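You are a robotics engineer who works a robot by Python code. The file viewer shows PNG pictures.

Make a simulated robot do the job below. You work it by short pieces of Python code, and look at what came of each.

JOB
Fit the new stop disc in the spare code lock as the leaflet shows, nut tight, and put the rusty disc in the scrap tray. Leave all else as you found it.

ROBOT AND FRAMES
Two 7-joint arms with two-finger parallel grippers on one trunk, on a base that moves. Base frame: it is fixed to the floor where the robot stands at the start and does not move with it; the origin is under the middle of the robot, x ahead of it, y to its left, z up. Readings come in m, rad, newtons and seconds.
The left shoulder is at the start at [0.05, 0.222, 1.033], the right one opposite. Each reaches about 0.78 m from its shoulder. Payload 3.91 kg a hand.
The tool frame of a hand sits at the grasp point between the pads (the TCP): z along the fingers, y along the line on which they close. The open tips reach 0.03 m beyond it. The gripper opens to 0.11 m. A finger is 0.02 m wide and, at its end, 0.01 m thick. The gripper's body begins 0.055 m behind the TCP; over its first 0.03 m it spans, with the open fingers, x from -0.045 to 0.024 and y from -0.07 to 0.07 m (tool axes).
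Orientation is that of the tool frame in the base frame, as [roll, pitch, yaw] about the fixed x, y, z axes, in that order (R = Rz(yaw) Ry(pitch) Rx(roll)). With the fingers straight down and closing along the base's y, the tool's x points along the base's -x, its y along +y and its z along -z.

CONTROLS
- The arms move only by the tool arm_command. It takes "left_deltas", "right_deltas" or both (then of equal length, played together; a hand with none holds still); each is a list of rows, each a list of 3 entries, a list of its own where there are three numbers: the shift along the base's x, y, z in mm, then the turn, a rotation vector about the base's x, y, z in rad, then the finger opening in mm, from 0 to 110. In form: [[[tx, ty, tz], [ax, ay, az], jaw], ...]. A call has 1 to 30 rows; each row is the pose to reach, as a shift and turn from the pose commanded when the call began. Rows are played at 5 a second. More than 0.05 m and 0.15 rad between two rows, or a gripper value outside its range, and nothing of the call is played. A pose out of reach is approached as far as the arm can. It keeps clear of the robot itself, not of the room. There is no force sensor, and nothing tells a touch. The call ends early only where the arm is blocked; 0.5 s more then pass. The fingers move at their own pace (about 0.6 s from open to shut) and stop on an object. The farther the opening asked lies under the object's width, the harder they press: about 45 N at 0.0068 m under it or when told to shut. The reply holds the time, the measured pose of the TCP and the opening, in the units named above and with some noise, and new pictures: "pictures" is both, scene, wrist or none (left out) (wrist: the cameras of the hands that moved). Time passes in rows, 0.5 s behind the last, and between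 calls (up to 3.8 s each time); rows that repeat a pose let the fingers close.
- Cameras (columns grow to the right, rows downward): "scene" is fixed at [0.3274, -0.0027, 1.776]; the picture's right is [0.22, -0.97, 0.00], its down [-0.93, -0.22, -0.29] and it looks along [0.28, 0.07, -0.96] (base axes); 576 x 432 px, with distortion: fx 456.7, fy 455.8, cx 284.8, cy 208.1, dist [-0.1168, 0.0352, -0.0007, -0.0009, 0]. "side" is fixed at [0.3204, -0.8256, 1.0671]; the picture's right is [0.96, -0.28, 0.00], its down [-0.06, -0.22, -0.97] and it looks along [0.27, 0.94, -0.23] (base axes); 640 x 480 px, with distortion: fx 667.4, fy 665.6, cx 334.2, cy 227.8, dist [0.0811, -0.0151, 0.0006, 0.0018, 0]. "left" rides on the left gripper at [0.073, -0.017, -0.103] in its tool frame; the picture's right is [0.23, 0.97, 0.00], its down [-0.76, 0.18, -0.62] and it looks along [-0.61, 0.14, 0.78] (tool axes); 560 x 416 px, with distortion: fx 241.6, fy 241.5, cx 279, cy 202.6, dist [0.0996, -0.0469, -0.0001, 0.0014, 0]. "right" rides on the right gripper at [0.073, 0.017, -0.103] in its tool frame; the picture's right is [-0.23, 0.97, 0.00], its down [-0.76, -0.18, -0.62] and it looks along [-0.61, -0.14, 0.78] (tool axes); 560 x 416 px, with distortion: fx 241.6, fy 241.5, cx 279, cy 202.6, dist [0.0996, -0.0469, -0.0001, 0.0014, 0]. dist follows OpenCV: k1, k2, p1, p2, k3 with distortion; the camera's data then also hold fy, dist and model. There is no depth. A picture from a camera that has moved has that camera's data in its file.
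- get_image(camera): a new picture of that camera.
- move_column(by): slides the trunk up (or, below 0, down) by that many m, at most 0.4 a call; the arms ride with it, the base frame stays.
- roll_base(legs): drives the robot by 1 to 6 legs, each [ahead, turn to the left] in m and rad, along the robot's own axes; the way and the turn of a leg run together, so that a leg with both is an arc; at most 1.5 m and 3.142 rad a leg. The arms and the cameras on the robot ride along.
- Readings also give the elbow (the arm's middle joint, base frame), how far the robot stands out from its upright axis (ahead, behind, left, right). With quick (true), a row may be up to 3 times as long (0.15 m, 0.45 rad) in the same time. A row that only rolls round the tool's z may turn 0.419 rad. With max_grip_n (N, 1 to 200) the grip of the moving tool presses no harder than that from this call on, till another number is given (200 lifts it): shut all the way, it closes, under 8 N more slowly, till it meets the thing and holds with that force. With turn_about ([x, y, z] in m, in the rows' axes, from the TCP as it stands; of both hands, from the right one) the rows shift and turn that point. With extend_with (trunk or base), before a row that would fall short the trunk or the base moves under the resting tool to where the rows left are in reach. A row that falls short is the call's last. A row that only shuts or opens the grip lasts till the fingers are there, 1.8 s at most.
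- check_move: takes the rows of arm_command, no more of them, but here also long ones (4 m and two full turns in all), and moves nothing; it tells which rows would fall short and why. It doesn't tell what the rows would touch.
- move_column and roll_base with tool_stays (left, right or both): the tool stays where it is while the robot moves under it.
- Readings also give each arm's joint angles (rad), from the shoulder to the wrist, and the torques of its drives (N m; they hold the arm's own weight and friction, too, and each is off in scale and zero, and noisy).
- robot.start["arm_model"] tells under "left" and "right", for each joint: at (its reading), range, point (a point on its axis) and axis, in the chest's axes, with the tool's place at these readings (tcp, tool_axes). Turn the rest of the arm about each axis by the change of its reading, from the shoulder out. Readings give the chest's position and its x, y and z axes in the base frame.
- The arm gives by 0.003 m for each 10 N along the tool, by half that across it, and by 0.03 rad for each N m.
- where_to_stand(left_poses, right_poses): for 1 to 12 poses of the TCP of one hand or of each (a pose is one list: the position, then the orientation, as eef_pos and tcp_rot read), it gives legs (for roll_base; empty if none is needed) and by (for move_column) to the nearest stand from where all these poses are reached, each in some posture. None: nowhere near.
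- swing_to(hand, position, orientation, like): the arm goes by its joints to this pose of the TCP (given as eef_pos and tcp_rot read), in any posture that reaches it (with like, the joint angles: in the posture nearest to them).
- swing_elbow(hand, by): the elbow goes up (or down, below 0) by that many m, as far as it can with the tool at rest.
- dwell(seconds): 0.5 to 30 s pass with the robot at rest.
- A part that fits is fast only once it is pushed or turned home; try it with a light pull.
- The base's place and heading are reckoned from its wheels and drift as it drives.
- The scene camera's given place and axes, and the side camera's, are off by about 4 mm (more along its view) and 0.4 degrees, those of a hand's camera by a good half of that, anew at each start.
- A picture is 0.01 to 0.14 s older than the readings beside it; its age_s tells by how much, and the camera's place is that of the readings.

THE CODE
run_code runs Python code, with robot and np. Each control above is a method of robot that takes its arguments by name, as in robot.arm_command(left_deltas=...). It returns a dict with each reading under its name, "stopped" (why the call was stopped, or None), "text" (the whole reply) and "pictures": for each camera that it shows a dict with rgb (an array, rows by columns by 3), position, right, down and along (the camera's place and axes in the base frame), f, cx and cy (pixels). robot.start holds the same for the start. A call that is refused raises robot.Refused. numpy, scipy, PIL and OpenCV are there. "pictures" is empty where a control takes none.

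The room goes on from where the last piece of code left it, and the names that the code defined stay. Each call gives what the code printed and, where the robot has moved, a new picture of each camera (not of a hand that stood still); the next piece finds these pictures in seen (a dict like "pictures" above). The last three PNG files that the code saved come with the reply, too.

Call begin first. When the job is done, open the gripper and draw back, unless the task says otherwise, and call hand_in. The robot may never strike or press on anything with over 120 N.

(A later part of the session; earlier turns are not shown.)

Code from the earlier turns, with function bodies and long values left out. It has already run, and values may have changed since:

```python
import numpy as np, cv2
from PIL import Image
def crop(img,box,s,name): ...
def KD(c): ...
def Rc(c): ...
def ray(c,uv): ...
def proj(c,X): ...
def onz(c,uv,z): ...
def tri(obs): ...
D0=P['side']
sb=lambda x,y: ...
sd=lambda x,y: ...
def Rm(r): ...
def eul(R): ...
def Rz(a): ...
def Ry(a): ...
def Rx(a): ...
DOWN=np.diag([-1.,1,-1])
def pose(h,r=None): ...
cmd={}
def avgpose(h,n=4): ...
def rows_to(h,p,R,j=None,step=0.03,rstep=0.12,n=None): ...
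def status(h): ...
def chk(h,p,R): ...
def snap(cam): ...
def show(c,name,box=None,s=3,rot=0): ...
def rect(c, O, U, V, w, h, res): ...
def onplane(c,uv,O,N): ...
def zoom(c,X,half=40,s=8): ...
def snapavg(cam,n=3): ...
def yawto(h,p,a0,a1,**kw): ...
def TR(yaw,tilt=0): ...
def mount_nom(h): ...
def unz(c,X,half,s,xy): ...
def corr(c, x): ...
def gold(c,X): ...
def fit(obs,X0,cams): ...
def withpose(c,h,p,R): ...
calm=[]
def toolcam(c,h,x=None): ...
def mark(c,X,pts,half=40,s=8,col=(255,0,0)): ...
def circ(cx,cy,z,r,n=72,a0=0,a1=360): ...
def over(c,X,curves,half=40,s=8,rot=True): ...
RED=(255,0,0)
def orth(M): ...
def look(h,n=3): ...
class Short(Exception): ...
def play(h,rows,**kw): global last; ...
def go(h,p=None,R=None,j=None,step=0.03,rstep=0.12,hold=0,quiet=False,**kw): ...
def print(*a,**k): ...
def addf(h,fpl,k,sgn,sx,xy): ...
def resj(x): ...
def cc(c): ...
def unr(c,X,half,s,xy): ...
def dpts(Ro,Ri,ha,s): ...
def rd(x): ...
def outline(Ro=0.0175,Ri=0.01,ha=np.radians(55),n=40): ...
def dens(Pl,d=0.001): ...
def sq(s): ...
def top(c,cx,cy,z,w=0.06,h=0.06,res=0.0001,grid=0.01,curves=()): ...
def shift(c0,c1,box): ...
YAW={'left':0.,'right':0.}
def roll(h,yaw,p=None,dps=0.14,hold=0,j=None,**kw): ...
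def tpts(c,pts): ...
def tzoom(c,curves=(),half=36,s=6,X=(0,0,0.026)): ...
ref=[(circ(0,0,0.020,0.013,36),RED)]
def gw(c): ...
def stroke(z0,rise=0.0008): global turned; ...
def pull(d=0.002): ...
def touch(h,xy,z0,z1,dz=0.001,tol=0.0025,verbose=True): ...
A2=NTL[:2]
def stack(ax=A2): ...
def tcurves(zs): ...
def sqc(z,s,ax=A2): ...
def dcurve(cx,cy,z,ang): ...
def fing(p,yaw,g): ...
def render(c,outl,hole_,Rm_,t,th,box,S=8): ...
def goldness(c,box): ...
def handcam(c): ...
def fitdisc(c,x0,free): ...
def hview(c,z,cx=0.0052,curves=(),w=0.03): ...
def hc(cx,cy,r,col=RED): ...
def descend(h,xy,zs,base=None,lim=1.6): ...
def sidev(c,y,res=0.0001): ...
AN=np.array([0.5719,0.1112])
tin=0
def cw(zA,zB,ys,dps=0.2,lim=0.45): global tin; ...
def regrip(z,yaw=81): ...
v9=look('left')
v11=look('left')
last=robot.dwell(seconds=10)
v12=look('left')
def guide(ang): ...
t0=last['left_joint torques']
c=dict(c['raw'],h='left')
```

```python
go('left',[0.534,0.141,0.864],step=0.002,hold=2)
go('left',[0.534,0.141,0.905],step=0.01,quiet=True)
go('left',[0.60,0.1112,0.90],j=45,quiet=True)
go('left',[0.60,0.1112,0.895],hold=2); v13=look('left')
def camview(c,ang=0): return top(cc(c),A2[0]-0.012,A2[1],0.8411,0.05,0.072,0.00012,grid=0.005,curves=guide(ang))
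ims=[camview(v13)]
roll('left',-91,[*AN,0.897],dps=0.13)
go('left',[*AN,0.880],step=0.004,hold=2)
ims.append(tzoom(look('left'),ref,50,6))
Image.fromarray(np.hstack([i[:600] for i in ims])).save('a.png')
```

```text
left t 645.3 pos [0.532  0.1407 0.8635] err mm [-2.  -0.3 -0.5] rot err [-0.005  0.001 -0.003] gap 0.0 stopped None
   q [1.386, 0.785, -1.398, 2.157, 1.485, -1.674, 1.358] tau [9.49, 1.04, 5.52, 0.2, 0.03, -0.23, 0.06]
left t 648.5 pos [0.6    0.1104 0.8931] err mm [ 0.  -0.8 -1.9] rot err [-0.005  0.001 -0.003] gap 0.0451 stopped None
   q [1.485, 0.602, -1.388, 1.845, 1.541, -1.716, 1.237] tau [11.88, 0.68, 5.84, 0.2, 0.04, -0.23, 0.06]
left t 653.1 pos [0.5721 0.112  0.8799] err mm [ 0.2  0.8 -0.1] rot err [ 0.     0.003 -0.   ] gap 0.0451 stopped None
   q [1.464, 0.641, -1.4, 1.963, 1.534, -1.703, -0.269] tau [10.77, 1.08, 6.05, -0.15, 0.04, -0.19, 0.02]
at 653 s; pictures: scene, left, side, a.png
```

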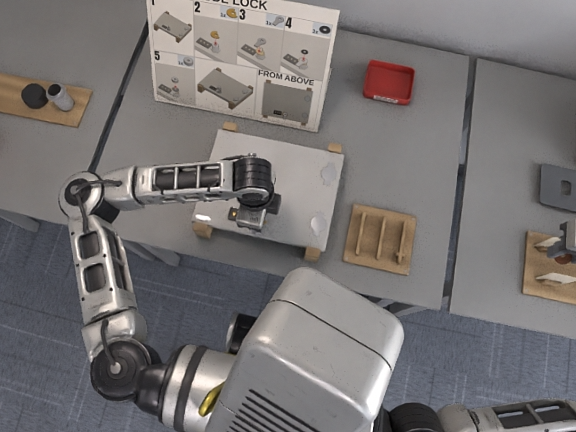

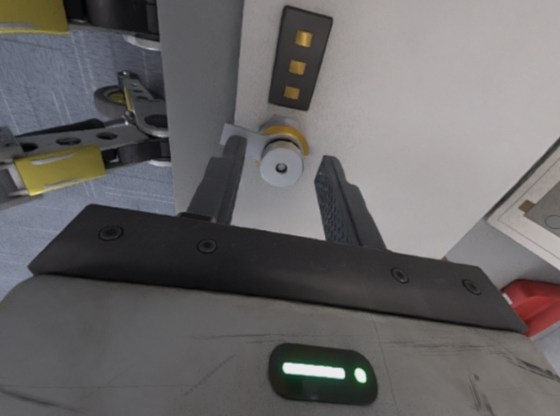

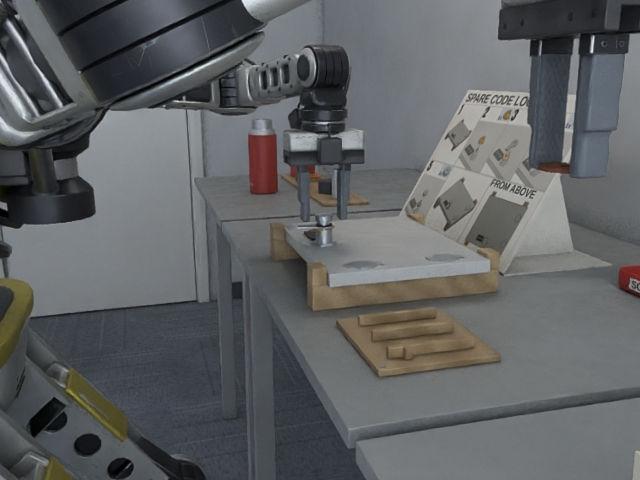

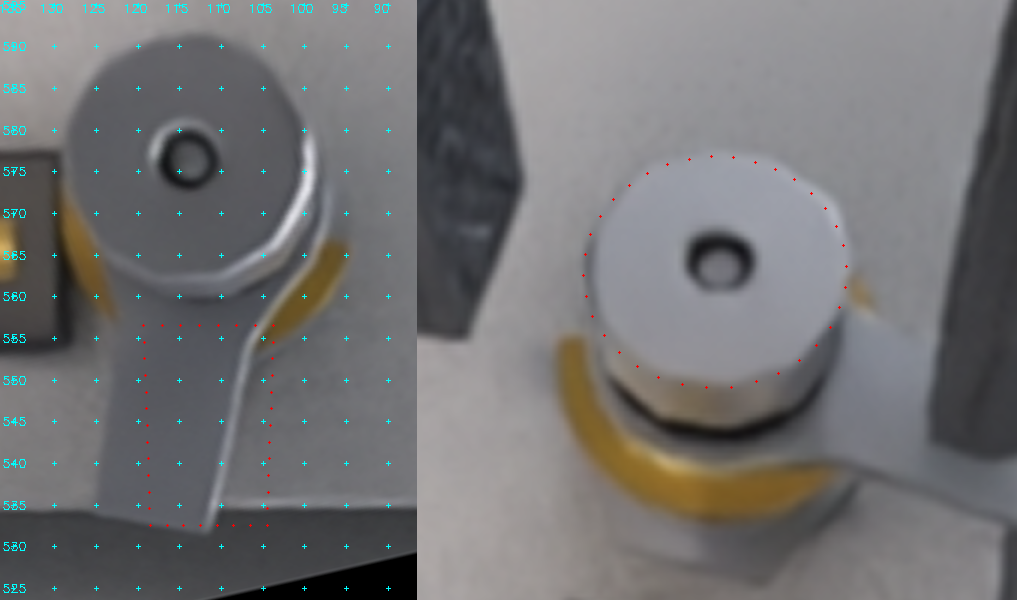

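```python
go('left',j=0,hold=6,quiet=True)
ims=[]
for y in (-81,-66,-51,-36,-16,19):
    ya=YAW['left']; roll('left',y,[*AN,0.880],dps=0.07); tin-=y-ya
    print(tin,last['left_joint torques'][6],last['left_finger_gap'])
    if y in(-36,19): ims.append(camview(look('left')))
go('left',j=45,hold=3,quiet=True)
go('left',[*AN,0.897],step=0.008,quiet=True)
roll('left',0,[0.60,0.1112,0.895],dps=0.13,hold=2); ims.append(camview(look('left')))
Image.fromarray(np.hstack(ims)).save('a.png')
```

```text
1554.0 0.29 0.0241
1539.0 0.45 0.0242
1524.0 0.49 0.0242
1509.0 0.48 0.0242
1489.0 0.27 0.0242
1454.0 0.27 0.0242
at 666 s; pictures: scene, left, side, a.png
```

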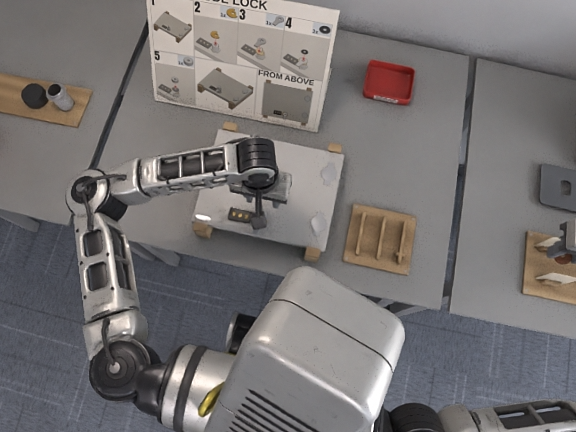

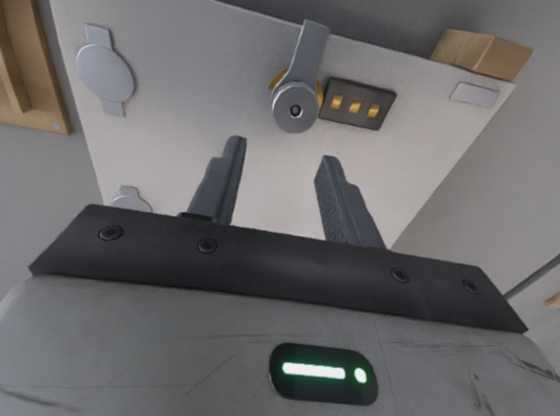

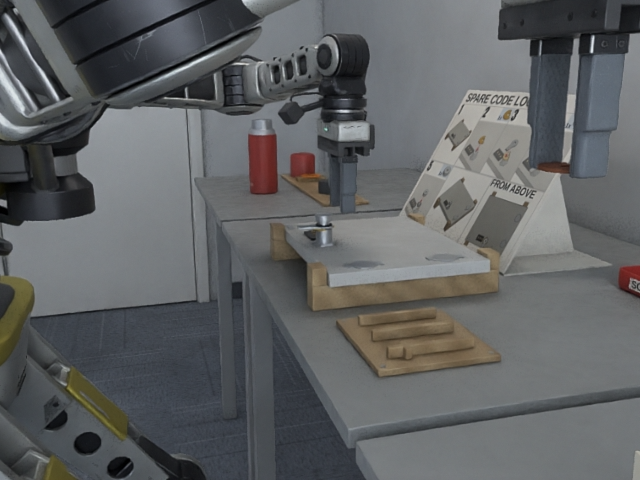

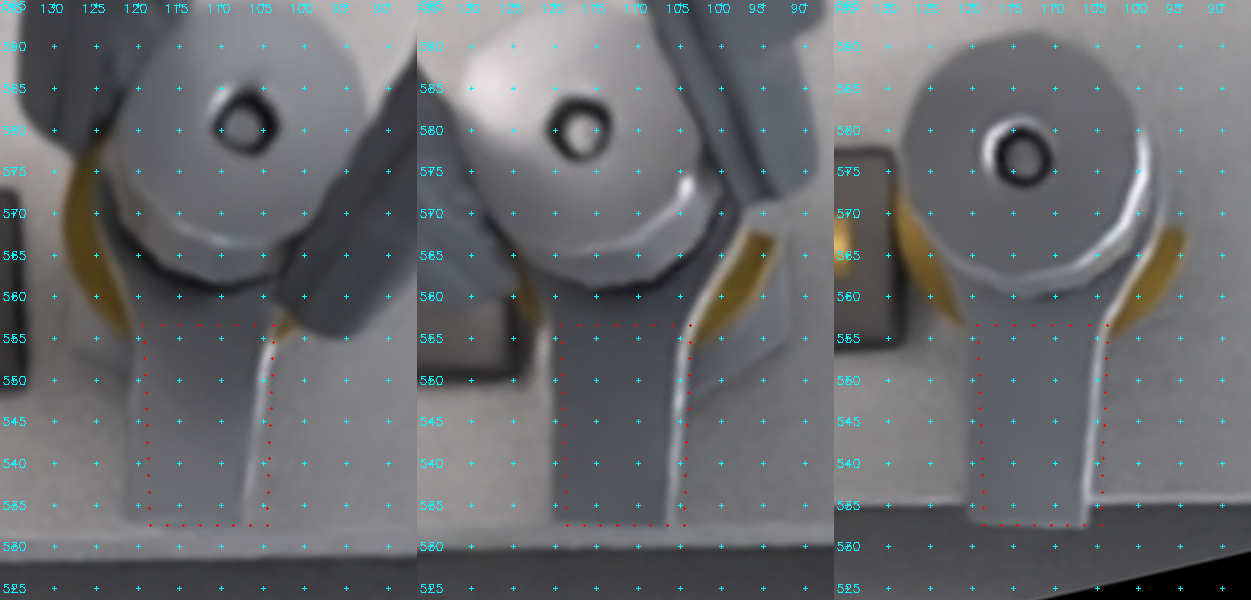

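```python
go('left',[0.534,0.138,0.90],j=0,hold=4,quiet=True)
go('left',[0.534,0.138,0.864],step=0.006,hold=1)
t0=last['left_joint torques']; ims=[]
def rawview(): 
    c=look('left'); c=dict(c['raw'],h='left'); return top(cc(c),A2[0]-0.022,A2[1],0.8411,0.05,0.06,0.00012,grid=0.005,curves=guide(0))
ims.append(rawview())
for y in np.arange(0.132,0.1145,-0.001):
    go('left',[0.534,y,0.864],hold=3,quiet=True); t=last['left_joint torques']; p=pose('left')[0]
    print('%.3f'%y,p,np.round((p-cmd['left'][0])*1000,1),t[5])
    if abs(t[5]-t0[5])>4.2 or p[1]<0.1245: break
ims.append(rawview())
go('left',[0.534,0.138,0.864],step=0.002,hold=2); ims.append(rawview())
Image.fromarray(np.hstack(ims)).save('a.png')
```

```text
left t 669.5 pos [0.5331 0.1371 0.8628] err mm [-0.9 -0.9 -1.2] rot err [-0.002  0.006  0.001] gap 0.0 stopped None
   q [1.372, 0.764, -1.368, 2.149, 1.489, -1.702, 1.37] tau [9.49, 1.64, 5.33, 0.66, -0.07, -0.11, 0.07]
0.132 [0.5329 0.1302 0.8625] [-1.1 -1.8 -1.5] -0.14
0.131 [0.533  0.1313 0.8628] [-1.   0.3 -1.2] -0.17
0.130 [0.5339 0.1292 0.8617] [-0.1 -0.8 -2.3] -0.17
0.129 [0.534  0.1292 0.8625] [ 0.   0.2 -1.5] 0.15
0.128 [0.534  0.1291 0.8625] [ 0.   1.1 -1.5] 0.41
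0.127 [0.5339 0.1289 0.8625] [-0.1  1.9 -1.5] 0.83
0.126 [0.5339 0.1287 0.8625] [-0.1  2.7 -1.5] 1.25
0.125 [0.5328 0.1287 0.8627] [-1.2  3.7 -1.3] 1.71
0.124 [0.5328 0.1286 0.8627] [-1.2  4.6 -1.3] 1.79
0.123 [0.5329 0.1284 0.8627] [-1.1  5.4 -1.3] 2.13
0.122 [0.5329 0.1282 0.8627] [-1.1  6.2 -1.3] 2.57
0.121 [0.5335 0.1278 0.8631] [-0.5  6.8 -0.9] 3.04
0.120 [0.5335 0.1278 0.8631] [-0.5  7.8 -0.9] 3.18
0.119 [0.5335 0.1275 0.8631] [-0.5  8.5 -0.9] 3.62
0.118 [0.535 0.127 0.862] [ 1.  9. -2.] 4.41
left t 685.7 pos [0.5326 0.1378 0.8641] err mm [-1.4 -0.2  0.1] rot err [-0.003  0.004 -0.001] gap 0.0 stopped None
   q [1.405, 0.771, -1.401, 2.15, 1.504, -1.679, 1.37] tau [9.99, 1.05, 5.48, -0.03, 0.02, -0.18, 0.07]
at 686 s; pictures: scene, left, side, a.png
```

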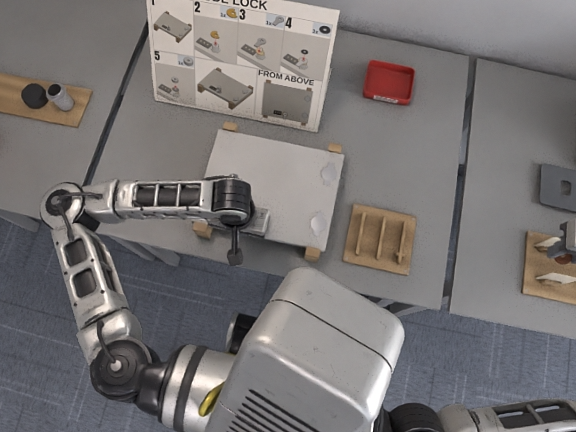

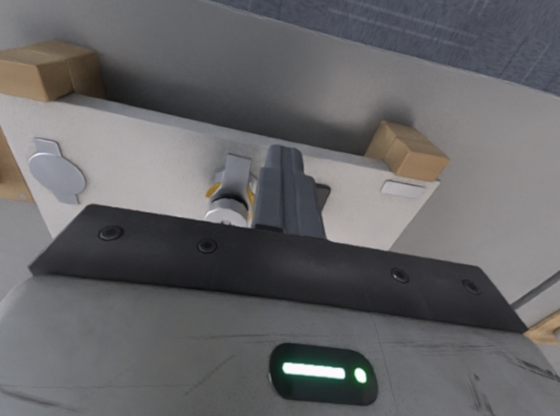

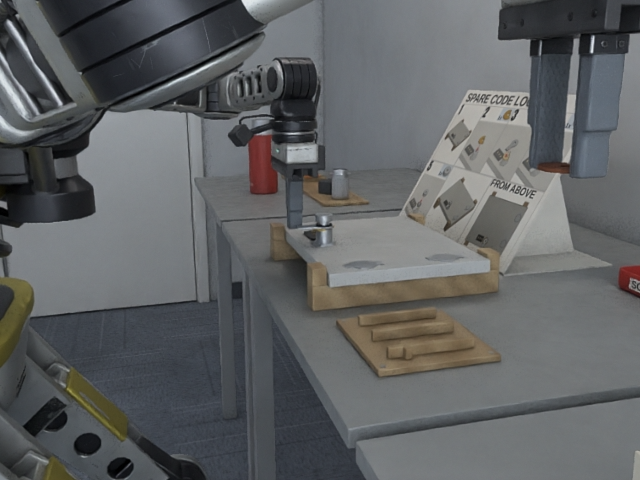

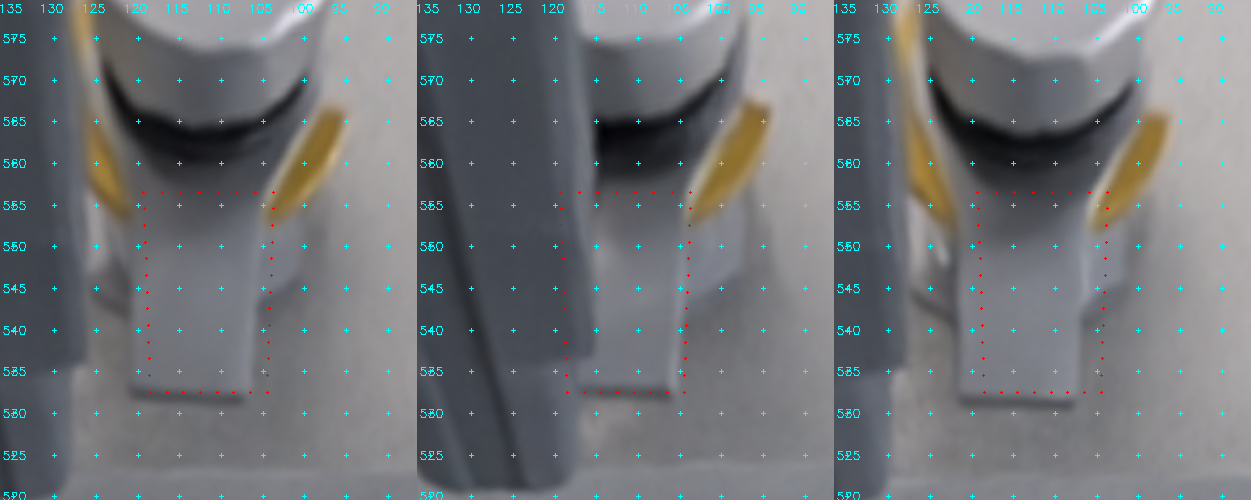

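```python
go('left',[0.534,0.138,0.905],step=0.01,quiet=True)
go('left',[0.58,0.112,0.905],j=45,quiet=True)
def findhole(c,X):
    # centroid of the dark ring round the stud
    im=top(cc(c),X[0],X[1],X[2],0.012,0.012,0.0001,grid=0).astype('f4').mean(2)
    best=None; yy,xx=np.mgrid[:120,:120]
    for dy in range(-25,26):
        for dx in range(-25,26):
            r=np.hypot(xx-60-dx,yy-60-dy); m=(r>24)&(r<33)
            v=im[m].mean()
            if best is None or v<best[0]: best=(v,dx,dy)
    return np.array([X[0]-best[2]*1e-4,X[1]-best[1]*1e-4])
est=[]
for yw in (-130,-40,49):
    roll('left',yw,[0.5719,0.112,0.90],dps=0.13,hold=2); c=look('left'); est.append(findhole(c,[0.5715,0.1125,0.8586])); print(est[-1])
print(np.mean(est,0))
go('left',[0.5719,0.1124,0.880],step=0.004,hold=2)
Image.fromarray(tzoom(look('left'),ref,50,6)).save('a.png')
```

```text
[0.5715 0.112 ]
[0.5719 0.1103]
[0.5721 0.1103]
[0.5718 0.1109]
left t 699.7 pos [0.5719 0.1145 0.8794] err mm [ 0.   2.1 -0.6] rot err [ 0.001  0.007 -0.007] gap 0.0447 stopped None
   q [1.426, 0.637, -1.363, 1.962, 1.513, -1.73, 2.162] tau [11.27, 1.03, 5.81, 0.23, 0.07, -0.15, 0.06]
at 700 s; pictures: scene, left, side, a.png
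```

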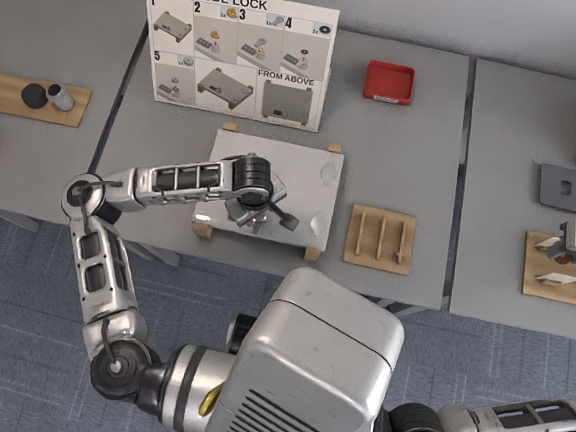

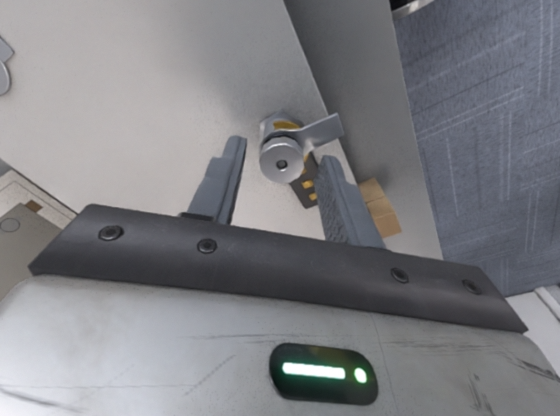

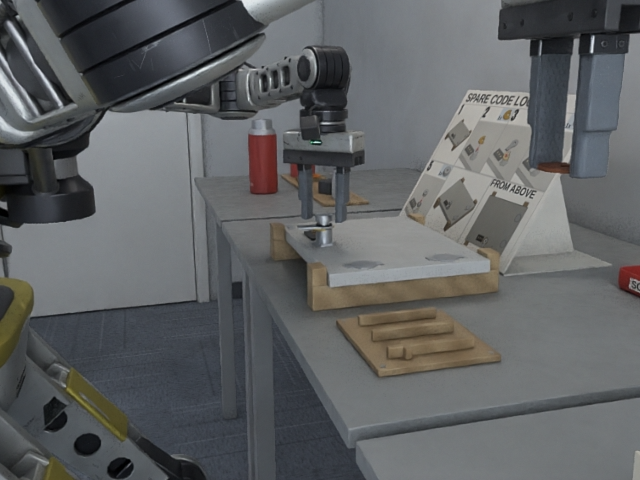

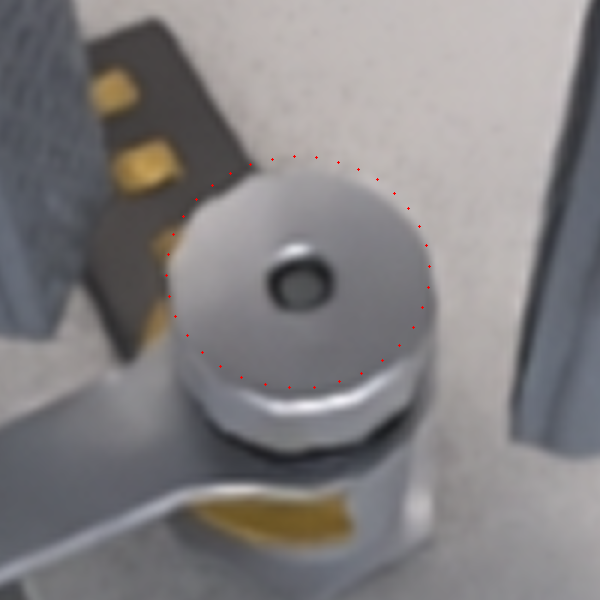

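```python
go('left',[*AN,0.880],hold=2,quiet=True)
go('left',j=0,hold=6)
ims=[]
for ys in ([34,19,4],[-6,-16]):
    cw(0.8797,0.8797,ys,dps=0.09,lim=0.6); ims.append(camview(look('left')))
Image.fromarray(np.hstack(ims)).save('a.png')
```

```text
left t 702.2 pos [0.571  0.1104 0.8788] err mm [-0.9 -0.8 -1.2] rot err [0.001 0.004 0.   ] gap 0.0252 stopped None
   q [1.426, 0.634, -1.361, 1.962, 1.513, -1.73, 2.175] tau [11.35, 1.01, 5.96, 0.19, -0.01, -0.15, -0.01]
1469.0 34 tau7 -0.29 tau1 10.9 gap 0.0252 lag 0.01 z 0.8793
1484.0 19 tau7 -0.29 tau1 10.56 gap 0.0252 lag 0.005 z 0.8792
1499.0 4 tau7 -0.33 tau1 10.65 gap 0.0252 lag 0.01 z 0.8792
1509.0 -6 tau7 -0.32 tau1 10.45 gap 0.0252 lag 0.015 z 0.8792
1519.0 -16 tau7 -0.36 tau1 10.14 gap 0.0252 lag 0.01 z 0.8792
at 706 s; pictures: scene, left, side, a.png
```

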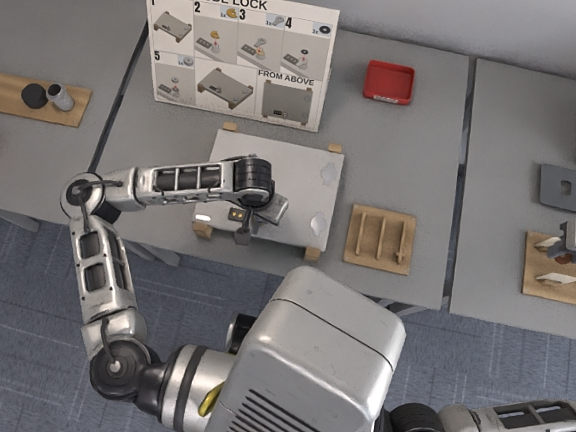

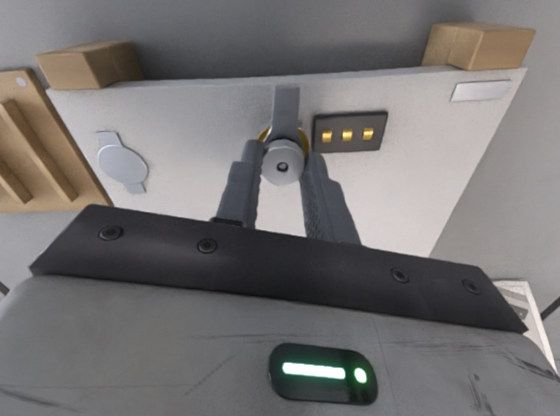

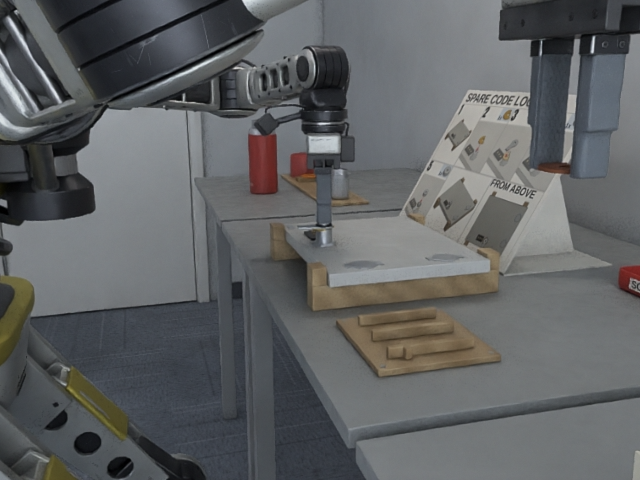

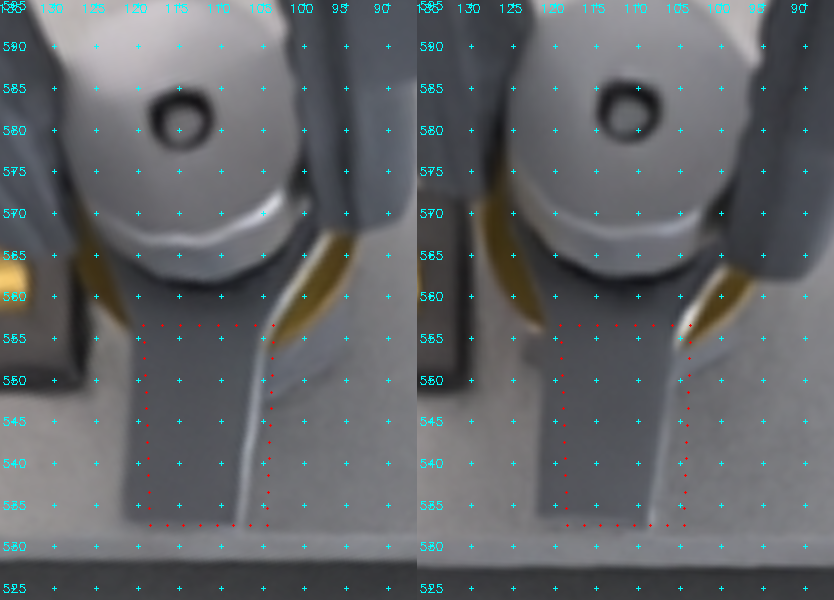

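```python
regrip(0.880,yaw=-196)
for y in (-150,-100,-40,34):
    ya=YAW['left']; roll('left',y,[*AN,0.8803],dps=0.07); tin-=y-ya
    print(tin,last['left_joint torques'][6],last['left_finger_gap'])
ims=[camview(look('left'))[:500]]
go('left',j=45,hold=3,quiet=True)
go('left',[*AN,0.905],step=0.008,quiet=True)
roll('left',0,[0.534,0.138,0.905],dps=0.13)
go('left',j=0,hold=4,quiet=True)
go('left',[0.534,0.138,0.864],step=0.006,hold=1)
t0=last['left_joint torques']; ims.append(rawview()[:500])
for y in np.arange(0.131,0.1195,-0.001):
    go('left',[0.534,y,0.864],hold=1,quiet=True); t=last['left_joint torques']; p=pose('left')[0]
    print('%.3f'%y,p,np.round((p-cmd['left'][0])*1000,1),t[5])
    if abs(t[5]-t0[5])>1.2 or p[1]<0.123: break
go('left',[0.534,0.136,0.864],step=0.002,hold=2); ims.append(rawview()[:500])
Image.fromarray(np.hstack(ims)).save('a.png')
```

```text
1473.0 0.12 0.0241
1423.0 0.2 0.0241
1363.0 0.15 0.0241
1289.0 0.14 0.0241
left t 731.7 pos [0.5345 0.1378 0.8625] err mm [ 0.5 -0.2 -1.5] rot err [-0.002  0.006 -0.002] gap 0.0 stopped None
   q [1.393, 0.768, -1.379, 2.145, 1.503, -1.696, 1.365] tau [9.82, 1.69, 5.42, -0.08, -0.03, -0.11, 0.01]
0.131 [0.5328 0.1314 0.8636] [-1.2  0.4 -0.4] -0.19
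0.130 [0.5329 0.1318 0.8641] [-1.1  1.8  0.1] -0.13
0.129 [0.5329 0.1302 0.8642] [-1.1  1.2  0.2] -0.18
0.128 [0.5335 0.1281 0.8641] [-0.5  0.1  0.1] -0.13
0.127 [0.5339 0.1278 0.8632] [-0.1  0.8 -0.8] -0.22
0.126 [0.5331 0.1275 0.8621] [-0.9  1.5 -1.9] -0.15
0.125 [0.5328 0.127  0.8621] [-1.2  2.  -1.9] 0.08
0.124 [0.5334 0.1261 0.8623] [-0.6  2.1 -1.7] 0.22
0.123 [0.5329 0.1239 0.8627] [-1.1  0.9 -1.3] 0.32
0.122 [0.5334 0.1231 0.8625] [-0.6  1.1 -1.5] 0.63
0.121 [0.5334 0.1227 0.8626] [-0.6  1.7 -1.4] 0.88
left t 739.5 pos [0.5336 0.1343 0.8619] err mm [-0.4 -1.7 -2.1] rot err [-0.002  0.003 -0.003] gap 0.0 stopped None
   q [1.388, 0.761, -1.375, 2.145, 1.499, -1.698, 1.37] tau [10.16, 0.63, 5.38, 0.11, 0.02, -0.17, 0.07]
at 740 s; pictures: scene, left, side, a.png
```

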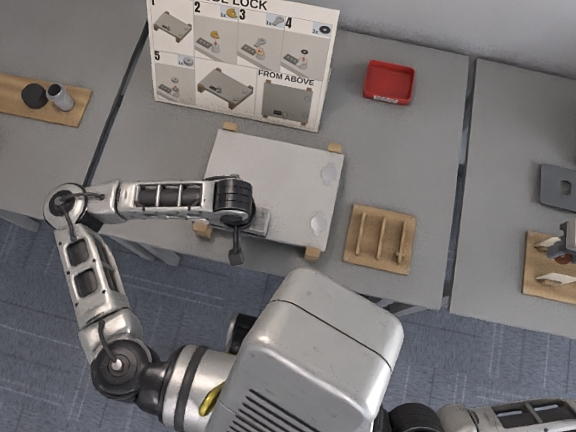

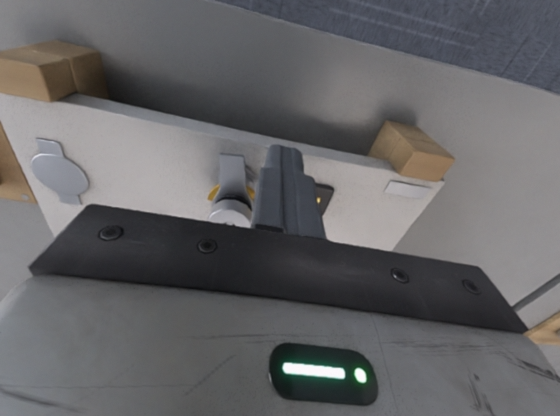

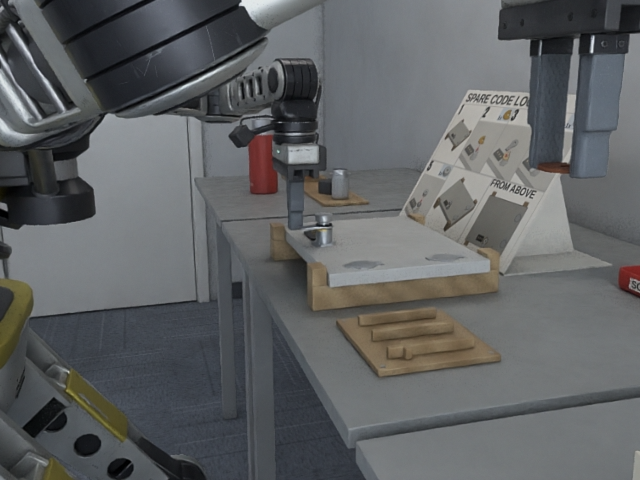

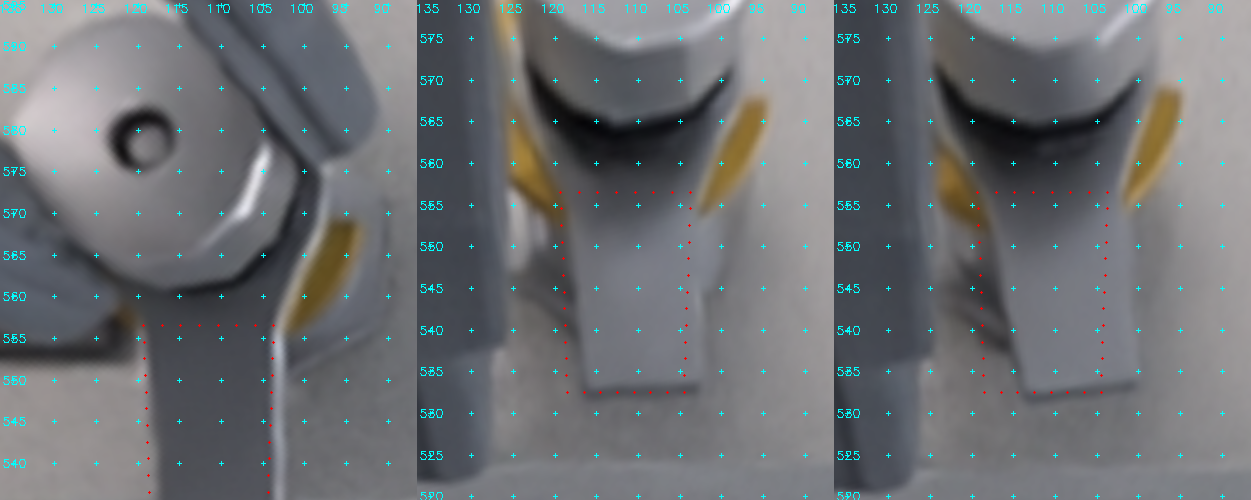

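```python
go('left',[0.534,0.138,0.905],step=0.01,quiet=True)
go('left',j=45,hold=3,quiet=True)
roll('left',64,[*AN,0.905],dps=0.13)
go('left',[*AN,0.880],step=0.004,hold=2,quiet=True)
go('left',j=0,hold=6)
cw(0.880,0.8794,[4,-56,-116,-146],dps=0.12,lim=0.6)
ims=[]
cw(0.8794,0.8792,[-166,-181],dps=0.09,lim=0.6); ims.append(camview(look('left')))
cw(0.8792,0.8792,[-196],dps=0.09,lim=0.6); ims.append(camview(look('left')))
Image.fromarray(np.hstack(ims)).save('a.png')
```

```text
left t 747.9 pos [0.5709 0.1113 0.8793] err mm [-1.   0.1 -0.7] rot err [0.002 0.001 0.001] gap 0.0253 stopped None
   q [1.436, 0.635, -1.374, 1.967, 1.515, -1.721, 2.438] tau [11.27, 0.9, 6.23, -0.18, 0.04, -0.17, 0.04]
1349.0 4 tau7 -0.07 tau1 10.36 gap 0.0253 lag 0.006 z 0.8783
1409.0 -56 tau7 -0.15 tau1 10.54 gap 0.0253 lag 0.003 z 0.8781
1469.0 -116 tau7 -0.27 tau1 10.02 gap 0.0253 lag 0.007 z 0.8789
1499.0 -146 tau7 -0.26 tau1 10.82 gap 0.0257 lag 0.009 z 0.8806
1519.0 -166 tau7 -0.13 tau1 10.81 gap 0.0241 lag 0.004 z 0.8804
1534.0 -181 tau7 -0.51 tau1 11.17 gap 0.0252 lag 0.012 z 0.8772
1549.0 -196 tau7 -0.13 tau1 10.93 gap 0.0255 lag 0.0 z 0.8787
at 759 s; pictures: scene, left, side, a.png
```

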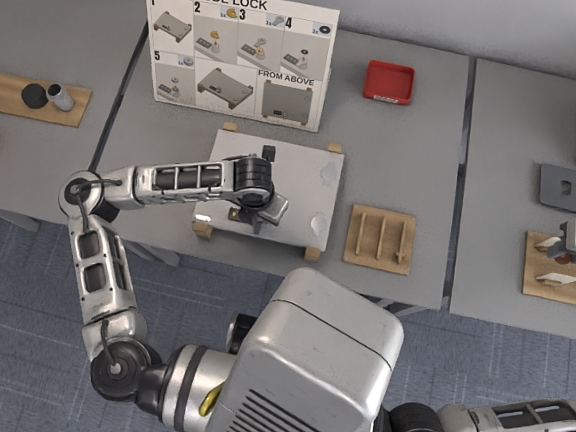

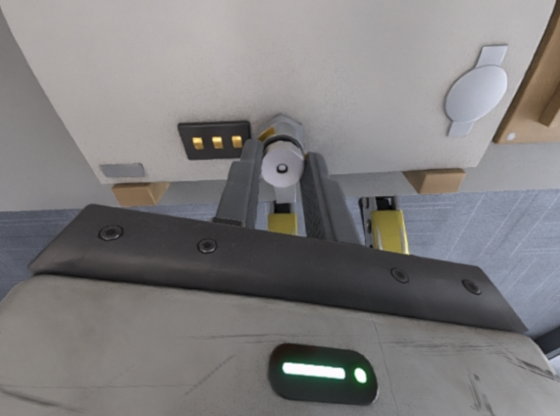

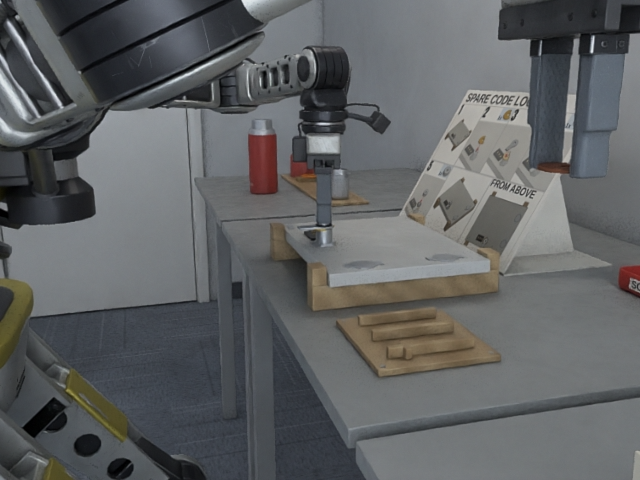

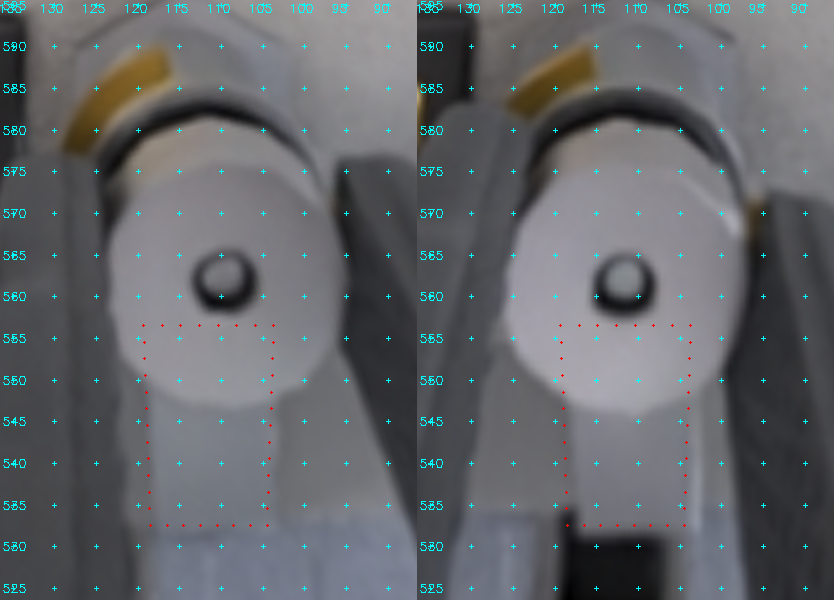

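```python
go('left',j=45,hold=3,quiet=True)
go('left',[*AN,0.897],step=0.008,quiet=True)
ims=[]
for yw in (-90,0,80):
    roll('left',yw,dps=0.3,hold=2); c=look('left'); N=findhole(c,[0.5715,0.1113,0.8586]); a=np.radians(np.arange(0,360,30))
    ims.append(top(cc(c),N[0],N[1],0.8586,0.036,0.036,0.00008,grid=0,curves=[(np.c_[N[0]+0.0138*np.cos(a),N[1]+0.0138*np.sin(a)],RED)]))
Image.fromarray(np.hstack(ims)).save('a.png')
```

```text
at 766 s; pictures: scene, left, side, a.png
```

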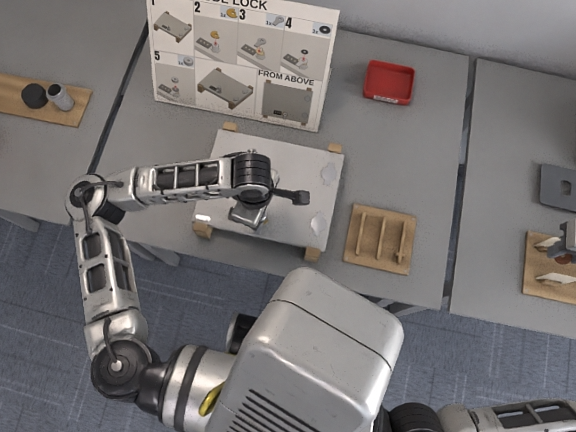

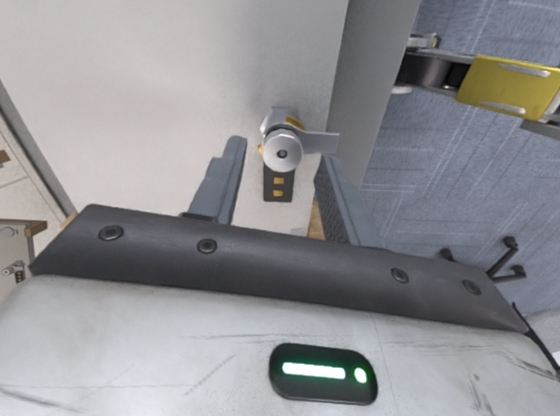

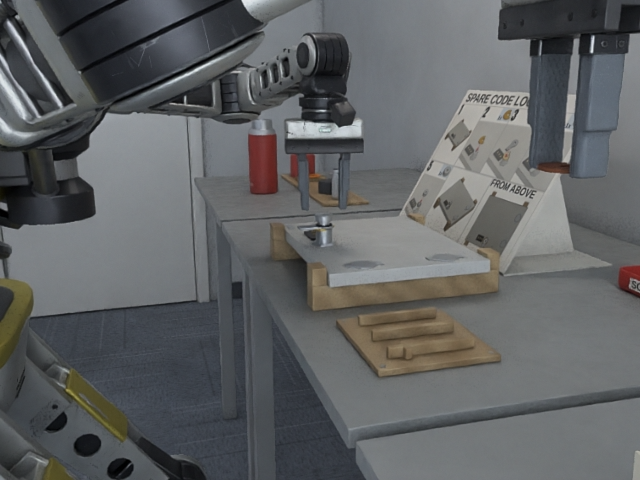

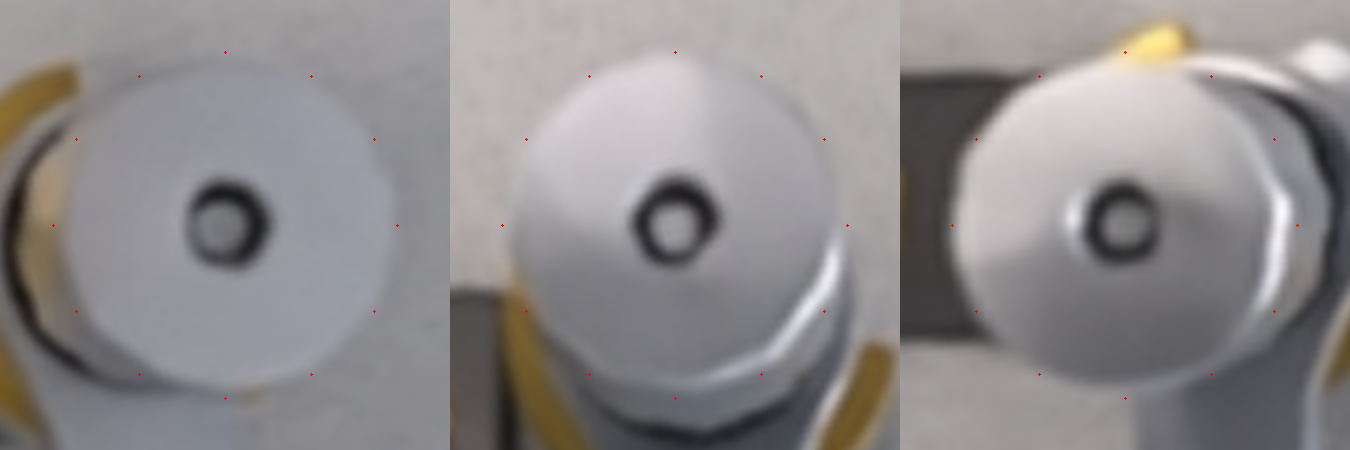

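```python
roll('left',55,dps=0.13)
go('left',[*AN,0.8778],step=0.004,hold=2,quiet=True)
go('left',j=0,hold=6,max_grip_n=200)
for y in range(49,0,-6):
    ok=cw(0.8778,0.8778,[y],dps=0.035,lim=0.52)
    if not ok or last['left_finger_gap']>0.0248: break
c=look('left'); Image.fromarray(np.hstack([camview(c)[:580],tzoom(c,ref,48,6)[:580].copy() if False else cv2.resize(tzoom(c,ref,48,6),(580,580))])).save('a.png')
```

```text
left t 770.3 pos [0.5716 0.1113 0.8758] err mm [-0.3  0.1 -2. ] rot err [0.001 0.003 0.004] gap 0.024 stopped None
   q [1.4, 0.628, -1.349, 1.962, 1.491, -1.737, 2.281] tau [11.78, 0.79, 6.67, 0.19, -0.45, 0.44, -0.05]
1555.0 49 tau7 -0.61 tau1 10.36 gap 0.0246 lag 0.024 z 0.8757
at 771 s; pictures: scene, left, side, a.png
```

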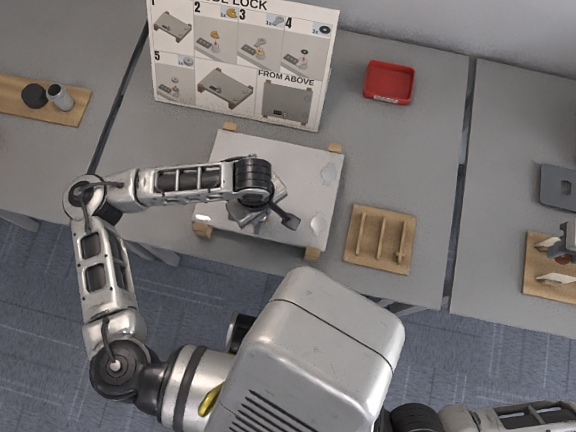

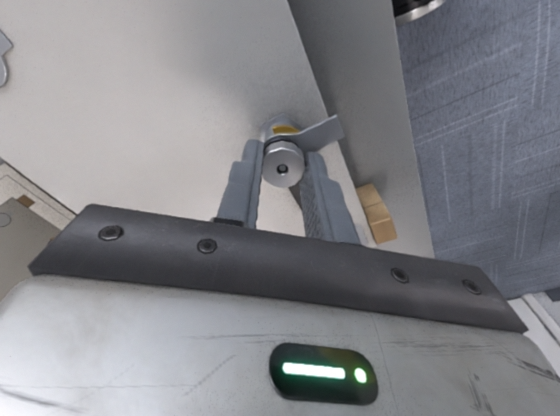

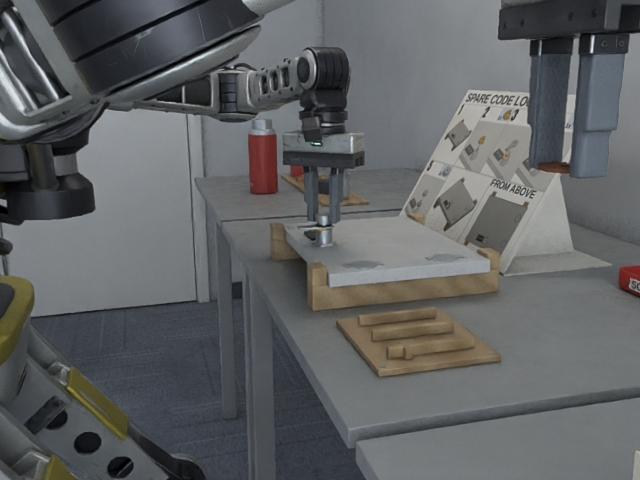

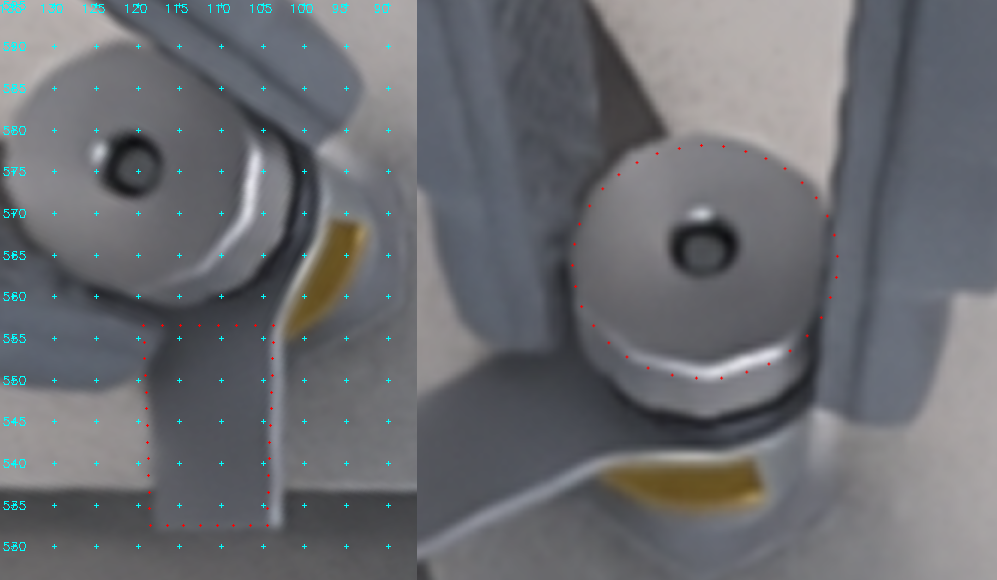

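```python
go('left',j=45,hold=3,quiet=True)
go('left',[*AN,0.905],step=0.01,quiet=True)
roll('left',-90,dps=0.3,j=110)
go('left',[0.574,0.108,0.885],TR(-90,25),hold=1,quiet=True)
go('left',[0.574,0.108,0.865],TR(-90,45),hold=2); v14=look('left',5)
go('left',[0.574,0.108,0.90],step=0.012,quiet=True)
go('left',[0.60,0.1112,0.895],DOWN,hold=2); YAW['left']=0; v15=look('left')
Image.fromarray(np.hstack([sidev(calm[9],A2[1]+0.012),sidev(v9,A2[1]+0.012),sidev(v14,A2[1]+0.012)])).save('a.png')
s15=snapavg('side',6)
Image.fromarray(np.hstack([camview(v15)[:600],cv2.resize(D0['rgb'][195:255,290:345],(550,600),interpolation=cv2.INTER_CUBIC),cv2.resize(s15['rgb'][195:255,290:345],(550,600),interpolation=cv2.INTER_CUBIC)])).save('b.png')
```

```text
left t 777.8 pos [0.5721 0.1079 0.8656] err mm [-1.9 -0.1  0.6] rot err [0.001 0.001 0.001] gap 0.1098 stopped None
   q [0.969, 0.988, -1.068, 2.014, 1.773, -1.07, -0.738] tau [9.09, 2.75, 5.62, 1.21, 0.3, 0.29, 0.09]
left t 782.3 pos [0.5986 0.1104 0.8943] err mm [-1.4 -0.8 -0.7] rot err [-0.001  0.003 -0.003] gap 0.1098 stopped None
   q [1.424, 0.59, -1.314, 1.843, 1.503, -1.772, 1.232] tau [11.94, 1.37, 6.36, 0.58, -0.04, -0.1, -0.04]
at 782 s; pictures: scene, left, side, a.png, b.png
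```

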